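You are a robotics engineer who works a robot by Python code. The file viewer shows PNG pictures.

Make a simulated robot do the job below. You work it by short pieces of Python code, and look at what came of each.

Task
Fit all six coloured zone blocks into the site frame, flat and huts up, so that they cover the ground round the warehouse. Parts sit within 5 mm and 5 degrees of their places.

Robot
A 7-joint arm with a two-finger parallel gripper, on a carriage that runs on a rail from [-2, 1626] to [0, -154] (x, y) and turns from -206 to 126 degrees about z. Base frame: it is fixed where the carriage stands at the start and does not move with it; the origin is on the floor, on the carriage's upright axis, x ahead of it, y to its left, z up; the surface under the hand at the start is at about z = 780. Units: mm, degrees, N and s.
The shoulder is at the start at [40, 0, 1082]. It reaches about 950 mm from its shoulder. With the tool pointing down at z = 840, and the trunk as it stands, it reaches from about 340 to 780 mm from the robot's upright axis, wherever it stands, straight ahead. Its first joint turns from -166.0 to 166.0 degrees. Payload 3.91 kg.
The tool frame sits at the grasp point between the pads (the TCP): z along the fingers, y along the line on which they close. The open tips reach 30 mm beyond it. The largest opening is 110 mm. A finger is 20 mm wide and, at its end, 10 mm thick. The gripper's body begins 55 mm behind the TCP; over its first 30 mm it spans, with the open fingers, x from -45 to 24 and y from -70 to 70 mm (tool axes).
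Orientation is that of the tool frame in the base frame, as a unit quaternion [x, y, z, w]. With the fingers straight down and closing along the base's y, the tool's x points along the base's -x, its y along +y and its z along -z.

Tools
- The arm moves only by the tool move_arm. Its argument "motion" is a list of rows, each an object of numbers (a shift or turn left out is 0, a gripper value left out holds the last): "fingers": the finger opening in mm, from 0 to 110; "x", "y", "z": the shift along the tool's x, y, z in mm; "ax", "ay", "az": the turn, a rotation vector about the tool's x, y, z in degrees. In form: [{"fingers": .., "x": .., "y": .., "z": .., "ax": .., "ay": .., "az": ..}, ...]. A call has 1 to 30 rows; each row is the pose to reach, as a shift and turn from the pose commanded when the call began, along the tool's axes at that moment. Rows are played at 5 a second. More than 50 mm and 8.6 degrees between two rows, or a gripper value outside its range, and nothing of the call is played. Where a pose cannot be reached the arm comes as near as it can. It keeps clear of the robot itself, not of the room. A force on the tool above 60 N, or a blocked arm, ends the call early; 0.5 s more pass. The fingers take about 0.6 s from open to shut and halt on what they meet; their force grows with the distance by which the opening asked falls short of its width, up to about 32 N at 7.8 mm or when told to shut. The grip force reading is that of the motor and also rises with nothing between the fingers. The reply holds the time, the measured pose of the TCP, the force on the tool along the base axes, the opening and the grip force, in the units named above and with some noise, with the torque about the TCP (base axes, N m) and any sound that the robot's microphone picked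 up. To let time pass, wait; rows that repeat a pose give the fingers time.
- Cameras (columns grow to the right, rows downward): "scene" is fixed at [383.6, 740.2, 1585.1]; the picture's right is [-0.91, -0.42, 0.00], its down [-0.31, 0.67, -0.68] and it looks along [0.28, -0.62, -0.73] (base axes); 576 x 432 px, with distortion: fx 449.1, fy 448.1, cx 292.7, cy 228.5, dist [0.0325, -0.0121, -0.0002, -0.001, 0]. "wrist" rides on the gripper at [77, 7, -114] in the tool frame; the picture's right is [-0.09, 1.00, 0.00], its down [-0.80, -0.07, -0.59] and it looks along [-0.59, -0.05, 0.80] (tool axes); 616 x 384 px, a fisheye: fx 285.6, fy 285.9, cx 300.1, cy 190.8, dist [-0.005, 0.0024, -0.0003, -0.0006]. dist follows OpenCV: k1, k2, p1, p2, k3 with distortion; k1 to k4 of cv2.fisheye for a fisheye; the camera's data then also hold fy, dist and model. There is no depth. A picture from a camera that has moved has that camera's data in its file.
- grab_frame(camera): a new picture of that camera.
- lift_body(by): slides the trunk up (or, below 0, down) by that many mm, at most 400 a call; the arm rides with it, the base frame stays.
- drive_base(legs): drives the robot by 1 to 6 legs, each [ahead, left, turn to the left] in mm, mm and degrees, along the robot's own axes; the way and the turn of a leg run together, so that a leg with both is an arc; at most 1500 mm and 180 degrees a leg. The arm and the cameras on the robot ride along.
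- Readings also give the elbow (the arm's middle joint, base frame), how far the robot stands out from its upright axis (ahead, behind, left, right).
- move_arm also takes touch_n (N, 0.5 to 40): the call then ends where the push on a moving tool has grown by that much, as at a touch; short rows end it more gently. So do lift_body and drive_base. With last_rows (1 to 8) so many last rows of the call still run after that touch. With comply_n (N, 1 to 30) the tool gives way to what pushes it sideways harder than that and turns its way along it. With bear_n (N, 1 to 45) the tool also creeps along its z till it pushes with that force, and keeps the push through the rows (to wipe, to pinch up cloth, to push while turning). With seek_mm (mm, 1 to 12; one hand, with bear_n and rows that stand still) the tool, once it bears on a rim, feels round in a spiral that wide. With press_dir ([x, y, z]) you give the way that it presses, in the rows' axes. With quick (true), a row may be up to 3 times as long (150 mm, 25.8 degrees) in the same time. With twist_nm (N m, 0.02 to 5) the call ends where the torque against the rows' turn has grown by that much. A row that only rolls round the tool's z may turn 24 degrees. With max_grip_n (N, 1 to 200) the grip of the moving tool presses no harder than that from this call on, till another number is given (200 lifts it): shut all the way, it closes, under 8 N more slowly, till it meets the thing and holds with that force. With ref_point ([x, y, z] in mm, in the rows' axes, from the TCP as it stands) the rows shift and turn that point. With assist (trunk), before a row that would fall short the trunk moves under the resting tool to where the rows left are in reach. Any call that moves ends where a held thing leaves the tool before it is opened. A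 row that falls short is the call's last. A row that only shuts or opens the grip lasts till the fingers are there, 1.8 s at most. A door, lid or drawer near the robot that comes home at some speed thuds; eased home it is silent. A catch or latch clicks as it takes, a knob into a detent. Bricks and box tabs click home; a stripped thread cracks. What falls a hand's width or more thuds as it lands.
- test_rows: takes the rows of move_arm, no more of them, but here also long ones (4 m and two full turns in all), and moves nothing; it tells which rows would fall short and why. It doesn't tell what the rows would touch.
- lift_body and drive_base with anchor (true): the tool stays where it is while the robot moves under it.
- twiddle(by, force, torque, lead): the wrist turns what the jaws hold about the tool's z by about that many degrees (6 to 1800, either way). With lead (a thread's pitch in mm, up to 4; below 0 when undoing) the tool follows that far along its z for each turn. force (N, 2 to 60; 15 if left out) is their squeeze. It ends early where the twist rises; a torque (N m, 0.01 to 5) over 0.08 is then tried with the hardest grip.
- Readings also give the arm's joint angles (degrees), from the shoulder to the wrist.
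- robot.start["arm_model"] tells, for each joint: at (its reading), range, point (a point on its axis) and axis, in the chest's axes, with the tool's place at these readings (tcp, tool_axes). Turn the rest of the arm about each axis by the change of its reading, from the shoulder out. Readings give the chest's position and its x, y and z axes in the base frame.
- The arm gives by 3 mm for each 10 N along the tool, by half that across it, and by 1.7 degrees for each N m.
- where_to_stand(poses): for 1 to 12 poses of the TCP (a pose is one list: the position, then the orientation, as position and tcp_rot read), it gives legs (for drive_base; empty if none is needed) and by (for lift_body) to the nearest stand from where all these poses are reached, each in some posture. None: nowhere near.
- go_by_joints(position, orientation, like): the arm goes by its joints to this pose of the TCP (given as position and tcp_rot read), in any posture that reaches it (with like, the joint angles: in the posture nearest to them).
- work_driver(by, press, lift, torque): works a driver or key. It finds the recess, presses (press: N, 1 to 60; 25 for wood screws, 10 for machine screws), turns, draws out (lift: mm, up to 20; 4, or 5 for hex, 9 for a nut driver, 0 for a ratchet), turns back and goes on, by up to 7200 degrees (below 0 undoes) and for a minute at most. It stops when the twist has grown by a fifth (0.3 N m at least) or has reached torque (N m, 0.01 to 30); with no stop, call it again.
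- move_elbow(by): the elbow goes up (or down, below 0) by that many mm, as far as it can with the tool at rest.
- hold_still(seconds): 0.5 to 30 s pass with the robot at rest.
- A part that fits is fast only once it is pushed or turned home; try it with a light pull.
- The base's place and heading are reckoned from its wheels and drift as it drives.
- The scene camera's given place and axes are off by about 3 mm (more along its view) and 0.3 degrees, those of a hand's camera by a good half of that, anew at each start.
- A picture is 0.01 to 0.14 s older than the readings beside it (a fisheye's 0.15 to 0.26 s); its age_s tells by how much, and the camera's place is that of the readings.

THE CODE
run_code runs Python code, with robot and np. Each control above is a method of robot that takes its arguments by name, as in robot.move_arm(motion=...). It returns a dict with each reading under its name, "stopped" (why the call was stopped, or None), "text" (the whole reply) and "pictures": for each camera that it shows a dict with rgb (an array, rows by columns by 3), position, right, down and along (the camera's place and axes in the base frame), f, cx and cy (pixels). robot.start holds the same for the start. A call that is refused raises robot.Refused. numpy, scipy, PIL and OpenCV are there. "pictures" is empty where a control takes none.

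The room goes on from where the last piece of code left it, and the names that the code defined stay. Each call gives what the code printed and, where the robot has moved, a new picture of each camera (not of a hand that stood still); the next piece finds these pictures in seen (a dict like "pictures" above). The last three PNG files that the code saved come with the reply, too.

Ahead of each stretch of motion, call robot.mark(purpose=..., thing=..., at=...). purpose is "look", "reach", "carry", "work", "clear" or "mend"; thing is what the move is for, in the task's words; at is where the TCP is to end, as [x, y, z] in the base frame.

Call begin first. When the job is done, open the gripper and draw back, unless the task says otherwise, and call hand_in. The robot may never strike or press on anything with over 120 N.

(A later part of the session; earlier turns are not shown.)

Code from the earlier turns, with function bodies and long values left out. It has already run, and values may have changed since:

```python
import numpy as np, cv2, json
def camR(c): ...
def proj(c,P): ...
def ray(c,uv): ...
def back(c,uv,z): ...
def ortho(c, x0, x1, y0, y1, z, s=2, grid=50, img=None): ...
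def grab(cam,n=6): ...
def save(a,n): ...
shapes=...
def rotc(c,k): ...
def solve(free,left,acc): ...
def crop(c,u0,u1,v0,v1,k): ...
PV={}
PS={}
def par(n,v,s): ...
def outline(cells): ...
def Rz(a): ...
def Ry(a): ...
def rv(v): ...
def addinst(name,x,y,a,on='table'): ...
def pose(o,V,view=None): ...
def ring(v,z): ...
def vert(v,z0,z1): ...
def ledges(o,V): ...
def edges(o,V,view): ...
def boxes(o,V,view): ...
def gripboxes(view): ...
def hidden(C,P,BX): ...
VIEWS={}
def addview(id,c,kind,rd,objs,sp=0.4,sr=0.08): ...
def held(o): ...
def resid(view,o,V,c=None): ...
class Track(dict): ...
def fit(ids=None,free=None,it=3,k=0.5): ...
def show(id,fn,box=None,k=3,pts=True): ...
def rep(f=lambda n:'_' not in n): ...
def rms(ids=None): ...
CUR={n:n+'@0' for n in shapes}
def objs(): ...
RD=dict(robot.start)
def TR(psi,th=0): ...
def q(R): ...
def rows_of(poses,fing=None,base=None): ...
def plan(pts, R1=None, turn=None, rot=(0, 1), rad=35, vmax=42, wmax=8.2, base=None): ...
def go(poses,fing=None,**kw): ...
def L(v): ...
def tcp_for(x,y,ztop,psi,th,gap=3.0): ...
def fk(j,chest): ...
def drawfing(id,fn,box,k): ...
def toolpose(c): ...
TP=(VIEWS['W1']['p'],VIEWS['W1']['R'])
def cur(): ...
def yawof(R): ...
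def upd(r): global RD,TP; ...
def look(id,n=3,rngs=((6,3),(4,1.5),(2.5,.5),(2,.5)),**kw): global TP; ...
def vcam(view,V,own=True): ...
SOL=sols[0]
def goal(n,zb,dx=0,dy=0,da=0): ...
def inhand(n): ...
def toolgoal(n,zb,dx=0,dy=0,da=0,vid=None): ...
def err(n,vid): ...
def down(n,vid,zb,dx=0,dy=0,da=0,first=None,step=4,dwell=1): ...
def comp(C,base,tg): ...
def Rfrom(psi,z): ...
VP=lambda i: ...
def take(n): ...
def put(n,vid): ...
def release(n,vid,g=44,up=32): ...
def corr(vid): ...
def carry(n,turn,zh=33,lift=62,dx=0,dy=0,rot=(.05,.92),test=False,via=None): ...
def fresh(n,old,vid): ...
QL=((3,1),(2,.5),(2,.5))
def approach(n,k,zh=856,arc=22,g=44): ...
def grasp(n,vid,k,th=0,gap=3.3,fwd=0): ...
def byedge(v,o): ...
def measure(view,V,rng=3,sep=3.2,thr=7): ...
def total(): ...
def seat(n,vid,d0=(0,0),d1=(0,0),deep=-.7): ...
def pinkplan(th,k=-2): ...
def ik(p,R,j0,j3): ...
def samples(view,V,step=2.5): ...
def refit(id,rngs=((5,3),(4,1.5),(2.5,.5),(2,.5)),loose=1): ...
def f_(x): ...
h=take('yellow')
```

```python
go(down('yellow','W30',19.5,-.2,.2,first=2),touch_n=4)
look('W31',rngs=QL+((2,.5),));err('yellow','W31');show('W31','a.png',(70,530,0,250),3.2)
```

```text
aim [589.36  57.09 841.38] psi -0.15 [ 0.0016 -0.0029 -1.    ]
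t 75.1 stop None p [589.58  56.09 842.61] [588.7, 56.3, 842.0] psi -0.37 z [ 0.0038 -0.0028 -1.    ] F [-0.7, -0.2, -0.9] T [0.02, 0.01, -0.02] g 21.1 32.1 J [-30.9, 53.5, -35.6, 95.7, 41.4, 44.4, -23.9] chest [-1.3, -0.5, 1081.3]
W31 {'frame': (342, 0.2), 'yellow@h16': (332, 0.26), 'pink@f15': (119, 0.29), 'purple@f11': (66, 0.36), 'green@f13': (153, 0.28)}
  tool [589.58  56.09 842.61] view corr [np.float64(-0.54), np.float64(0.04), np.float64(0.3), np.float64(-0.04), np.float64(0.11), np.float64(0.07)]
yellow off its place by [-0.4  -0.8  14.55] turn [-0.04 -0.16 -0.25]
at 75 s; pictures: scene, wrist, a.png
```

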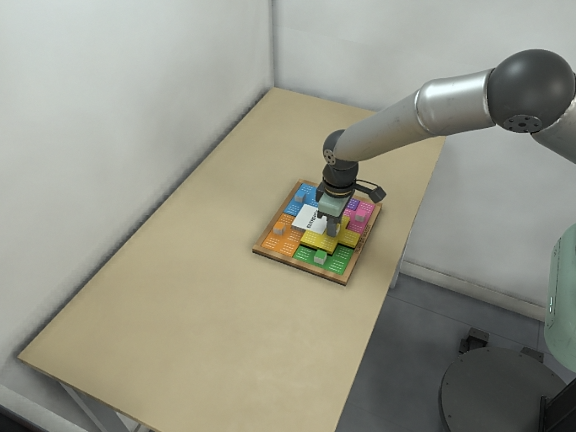

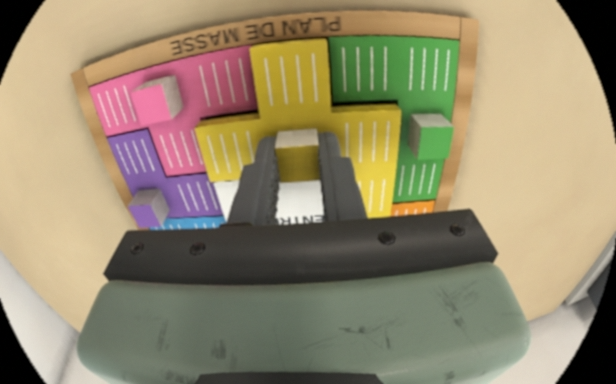

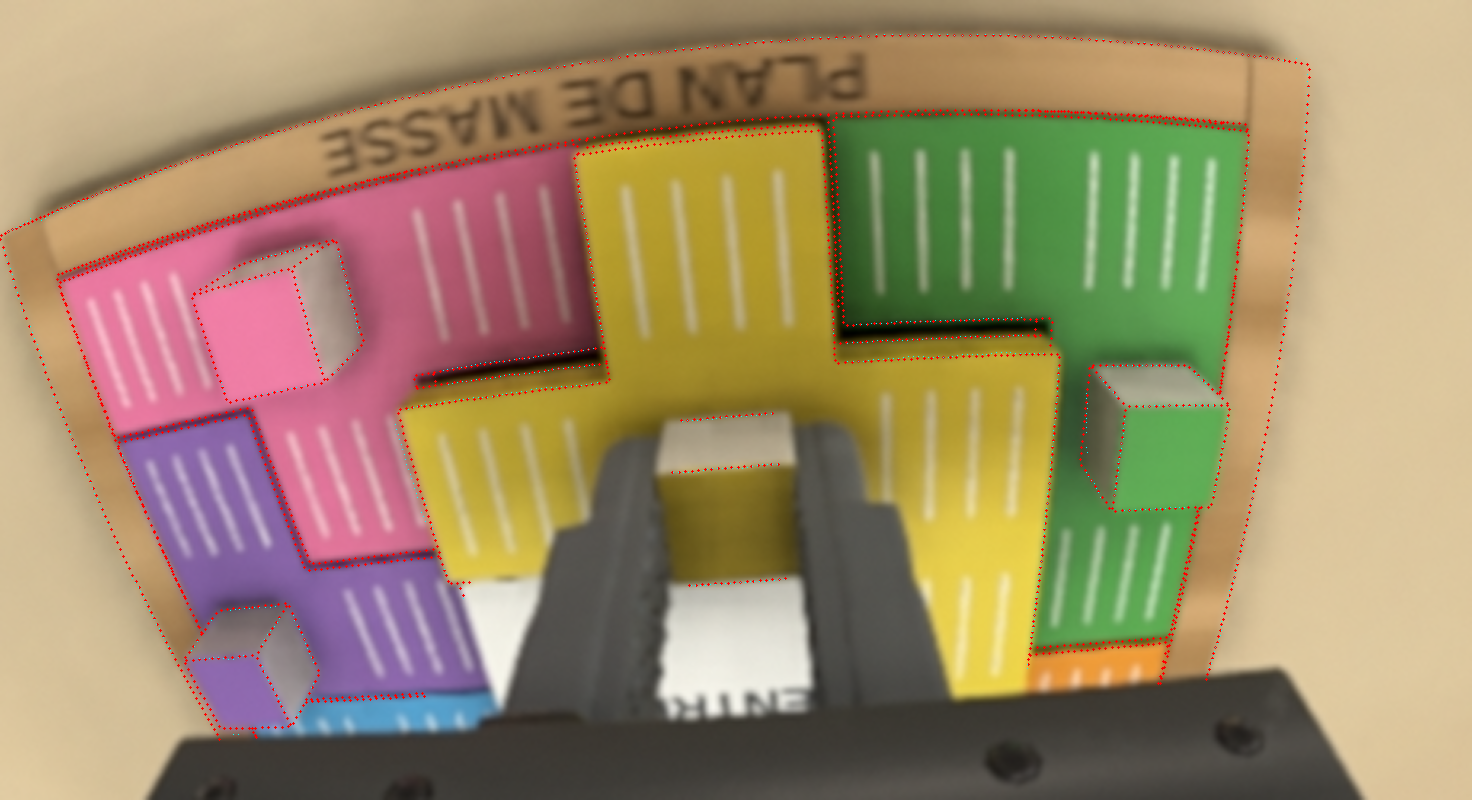

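```python
seat('yellow','W31',(0,.1),(0,.1))
look('W32',rngs=QL+((2,.5),));err('yellow','W32');show('W32','a.png',(50,530,0,250),3.1)
```

```text
aim [590.1   56.95 827.36]
t 76.9 stop stopped in row 6: the force on the tool changed by as much as was asked; the commanded pose now lies on the row's line, as far along as the tool got p [590.04  58.21 828.85] [588.6, 56.3, 828.3] psi -0.38 z [-0.001  -0.0025 -1.    ] F [-0.6, -0.2, 0.5] T [0.01, 0.07, -0.02] g 21.1 32.2 J [-30.2, 54.8, -34.5, 95.3, 41.9, 43.5, -24.1] chest [-1.3, -0.5, 1081.3]
time_s: 76.9
position: [588.6, 56.3, 828.3]
tcp_rot: [0.004, 1.0, -0.002, 0.001]
contact_force: [-0.6, -0.2, 0.5]
wrist_torque: [0.01, 0.07, -0.02]
grip_width: 21.1
grasp_force: 32.2
joint angles: [-30.2, 54.8, -34.5, 95.3, 41.9, 43.5, -24.1]
elbow: [335.3, 144.3, 1275.4]
joints allow a turn about the tool's z of: [210.0, -220.0]
trunk travel left (down, up): [-527.0, 63.0]
robot x, y, heading: [0.6, -0.4, -0.2]
stands out: [647.0, 209.0, 1836.0, 365.0]
chest position: [-1.3, -0.5, 1081.3]
chest axes: [[1.0, 0.0, 0.0], [0.0, 1.0, 0.0], [0.0, 0.0, 1.0]]
stopped in row 6: the force on the tool changed by as much as was asked; the commanded pose now lies on the row's line, as far along as the tool got
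W32 {'frame': (375, 0.19), 'yellow@h16': (97, 0.2), 'pink@f15': (191, 0.24), 'purple@f11': (53, 0.32), 'green@f13': (134, 0.28)}
  tool [590.04  58.21 828.85] view corr [np.float64(-1.16), np.float64(-0.62), np.float64(-0.55), np.float64(-0.04), np.float64(0.07), np.float64(0.06)]
yellow off its place by [-0.74  0.66 -0.2 ] turn [ 0.01  0.12 -0.27]
at 77 s; pictures: scene, wrist, a.png
```

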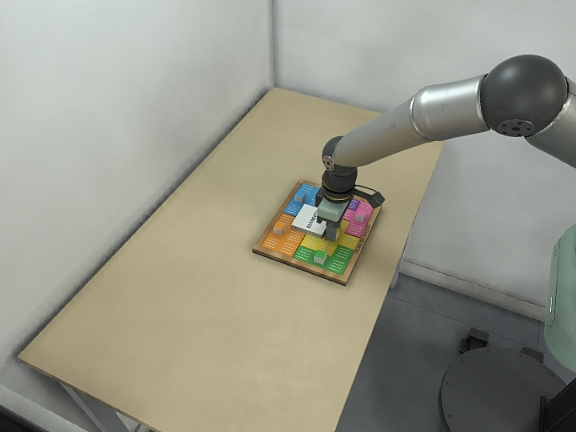

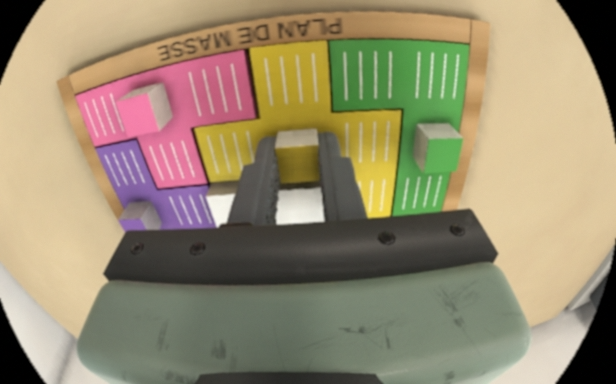

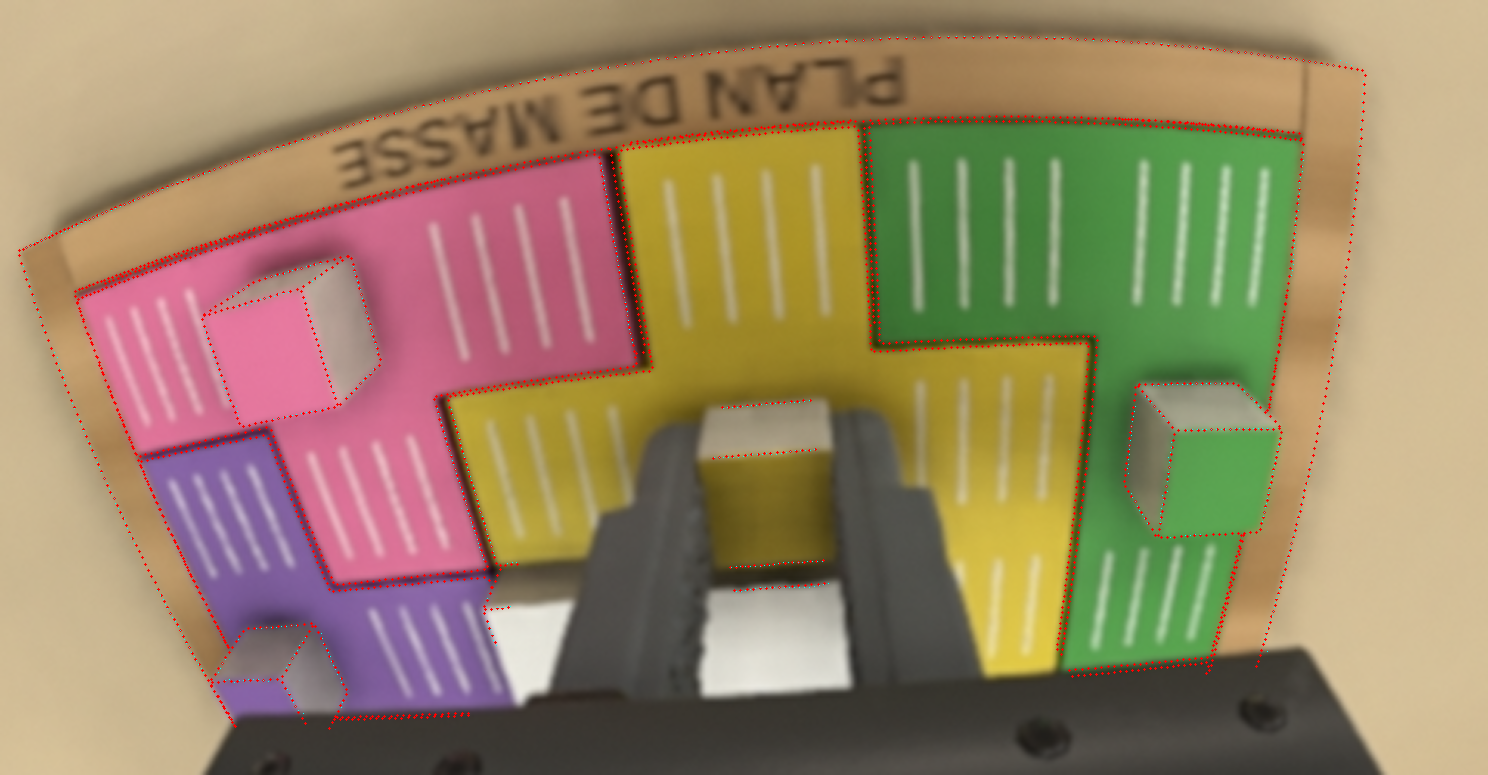

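```python
put('yellow','W32');p0,R0=cur();end=np.array([555,40,1000.])
robot.mark(purpose='clear',thing='yellow zone block',at=L(end))
ps=plan([p0+[0,0,70],end],R0)
go([(p0,R0)]+ps+ps[-1:],[44]*4+list(np.linspace(60,110,len(ps)-3))+[110])
for n in shapes:
    for k in'xya': PS[CUR[n]+k]=(PV[CUR[n]+k],2)
look('W33',rngs=((4,2),(3,1),(2,.5),(2,.5)),sp=3,sr=.4)
S1=grab('scene',6);v=addview('S1',S1,'scene',RD,objs());v['p'],v['R']=TP
for i in range(2): measure(v,PV,2);fit(it=1)
rms(['S1'])
for n in shapes:
    p,R=goal(n,0);o=CUR[n];print(n,round(PV[o+'x']-p[0],2),round(PV[o+'y']-p[1],2),round(PV[o+'a']-PV['fa']-90*SOL[n][1],2))
show('W33','a.png',(150,450,20,240),4.5);save(crop(S1,240,400,165,295,8),'b.png')
```

```text
yellow off its place by [-0.74  0.66 -0.2 ] turn [ 0.01  0.12 -0.27]
t 79.2 stop None p [554.85  40.84 999.33] [553.9, 40.0, 1000.0] psi -0.34 z [ 0.0052 -0.0036 -1.    ] F [0.0, 0.3, -0.2] T [-0.01, -0.03, 0.01] g 110.0 0.1 J [-38.0, 35.3, -45.4, 101.0, 29.4, 56.0, -18.6] chest [-1.1, -0.5, 1081.4]
W33 {'frame': (286, 0.19), 'orange@f7': (20, 0.13), 'blue@f9': (20, 0.09), 'yellow@f17': (46, 0.1), 'pink@f15': (41, 0.17), 'purple@f11': (25, 0.1), 'green@f13': (40, 0.21)}
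  tool [554.85  40.84 999.33] view corr [np.float64(-0.21), np.float64(-1.14), np.float64(0.27), np.float64(0.07), np.float64(0.13), np.float64(0.02)]
S1 {'frame': (247, 0.11), 'orange@f7': (8, 0.9), 'blue@f9': (3, 0.39), 'yellow@f17': (12, 0.38), 'pink@f15': (4, 0.86), 'purple@f11': (4, 0.05), 'green@f13': (5, 0.37)}
orange 0.24 0.55 0.01
blue -0.08 -0.79 0.17
yellow -0.81 0.46 -0.79
pink -0.25 -0.96 0.55
purple 0.39 -1.0 0.06
green -0.4 0.94 -0.57
at 79 s; pictures: scene, wrist, a.png, b.png
```

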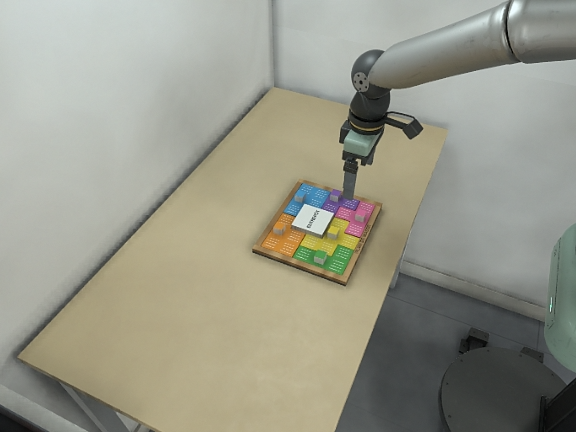

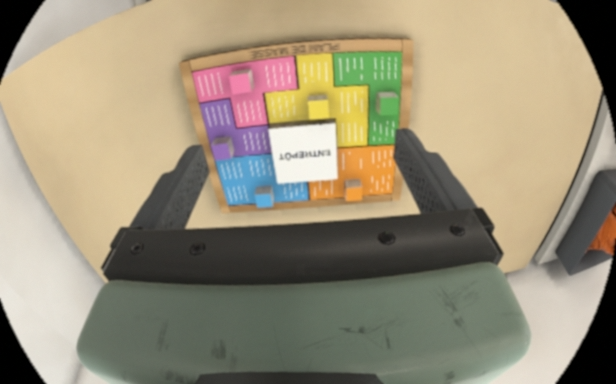

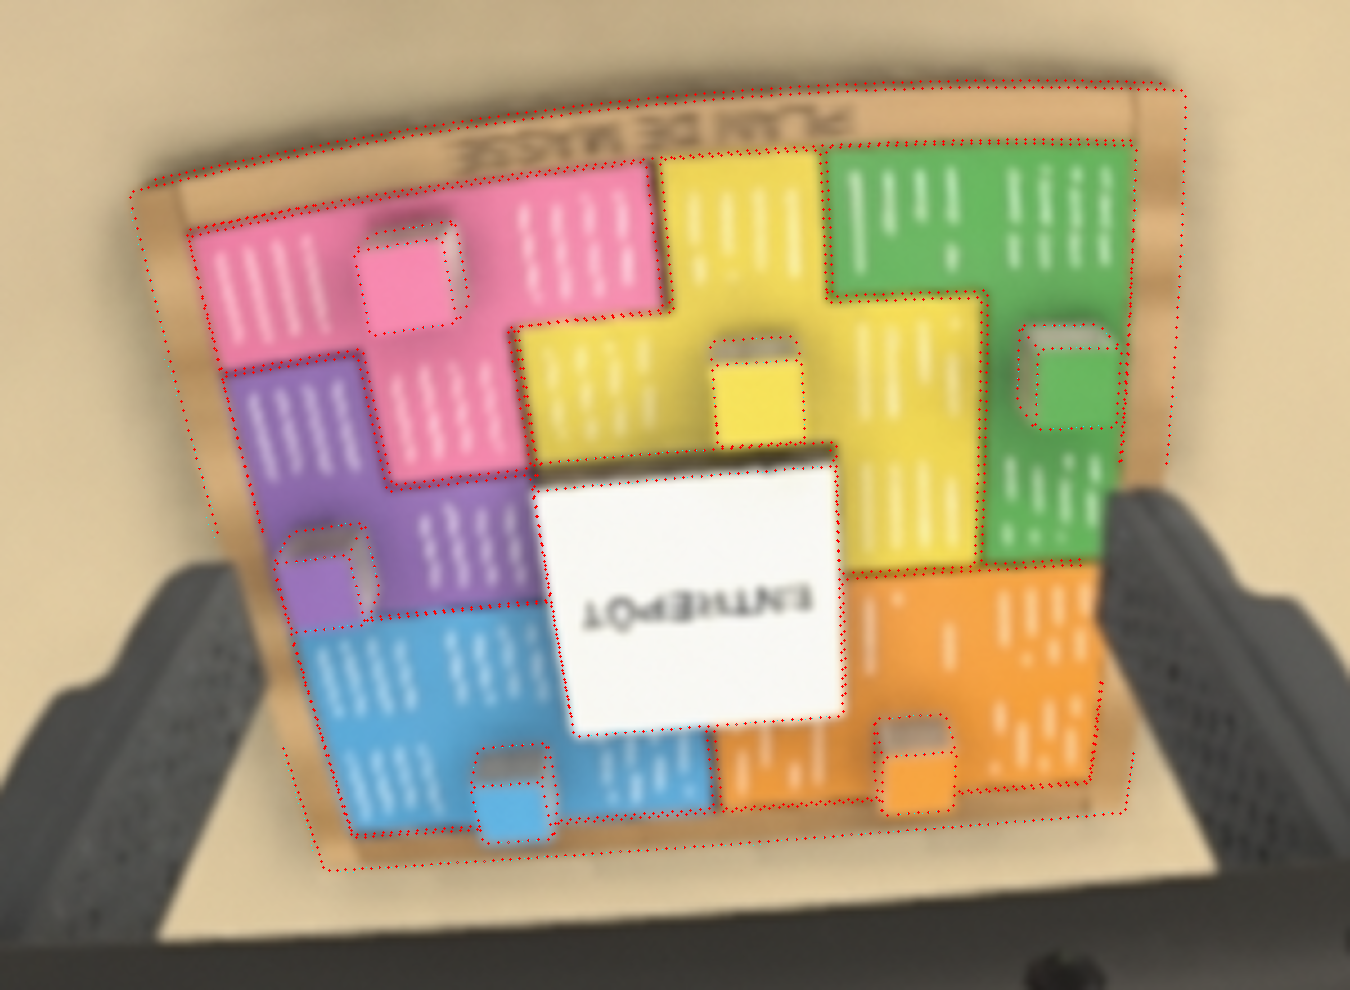

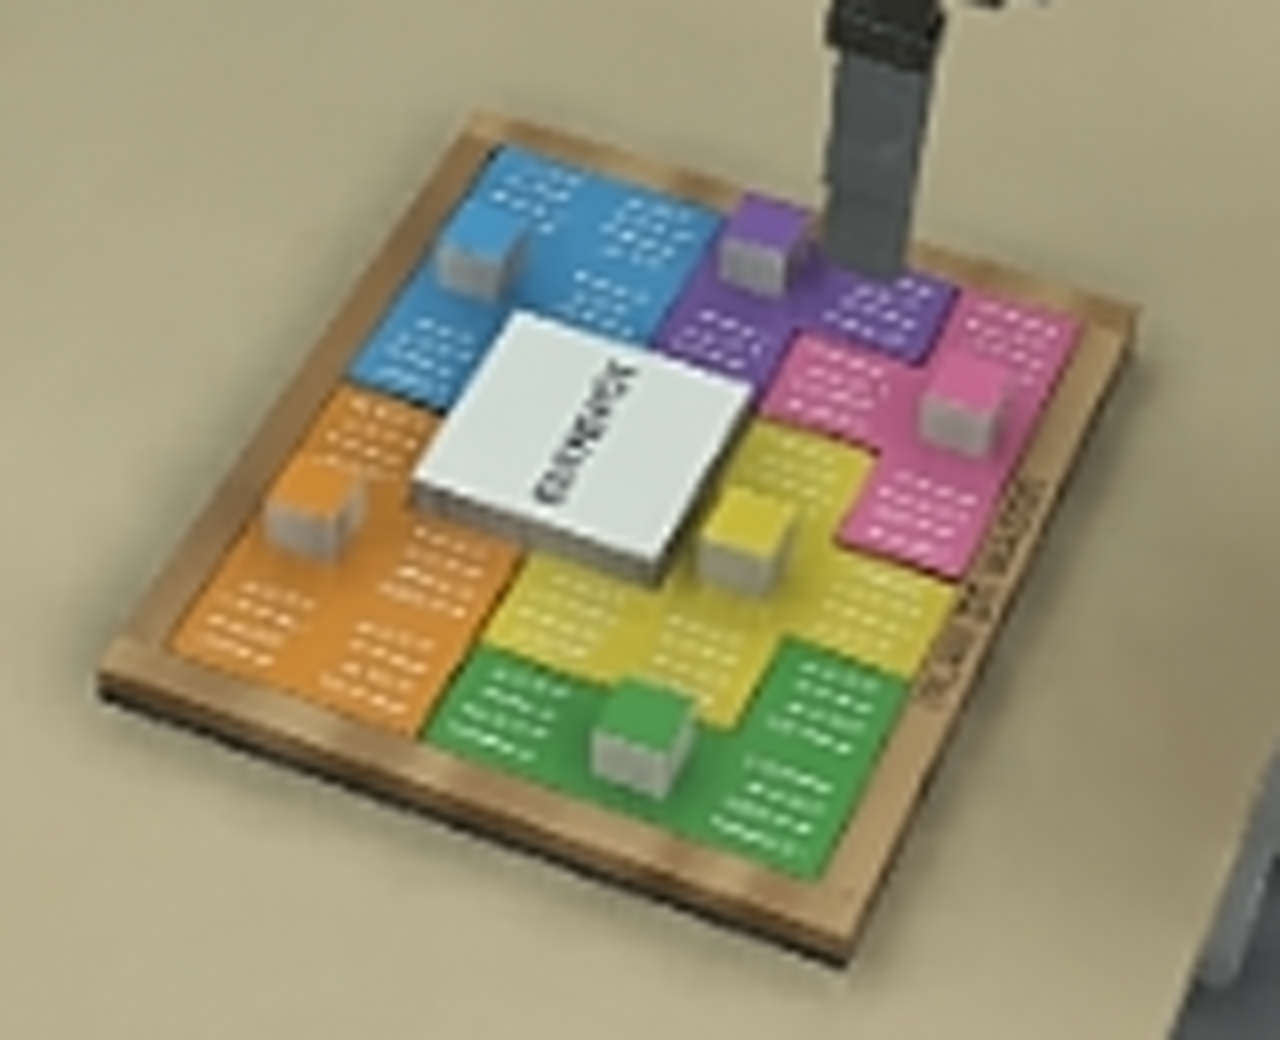

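Request:
hand_in()

```text
Handed in.
```

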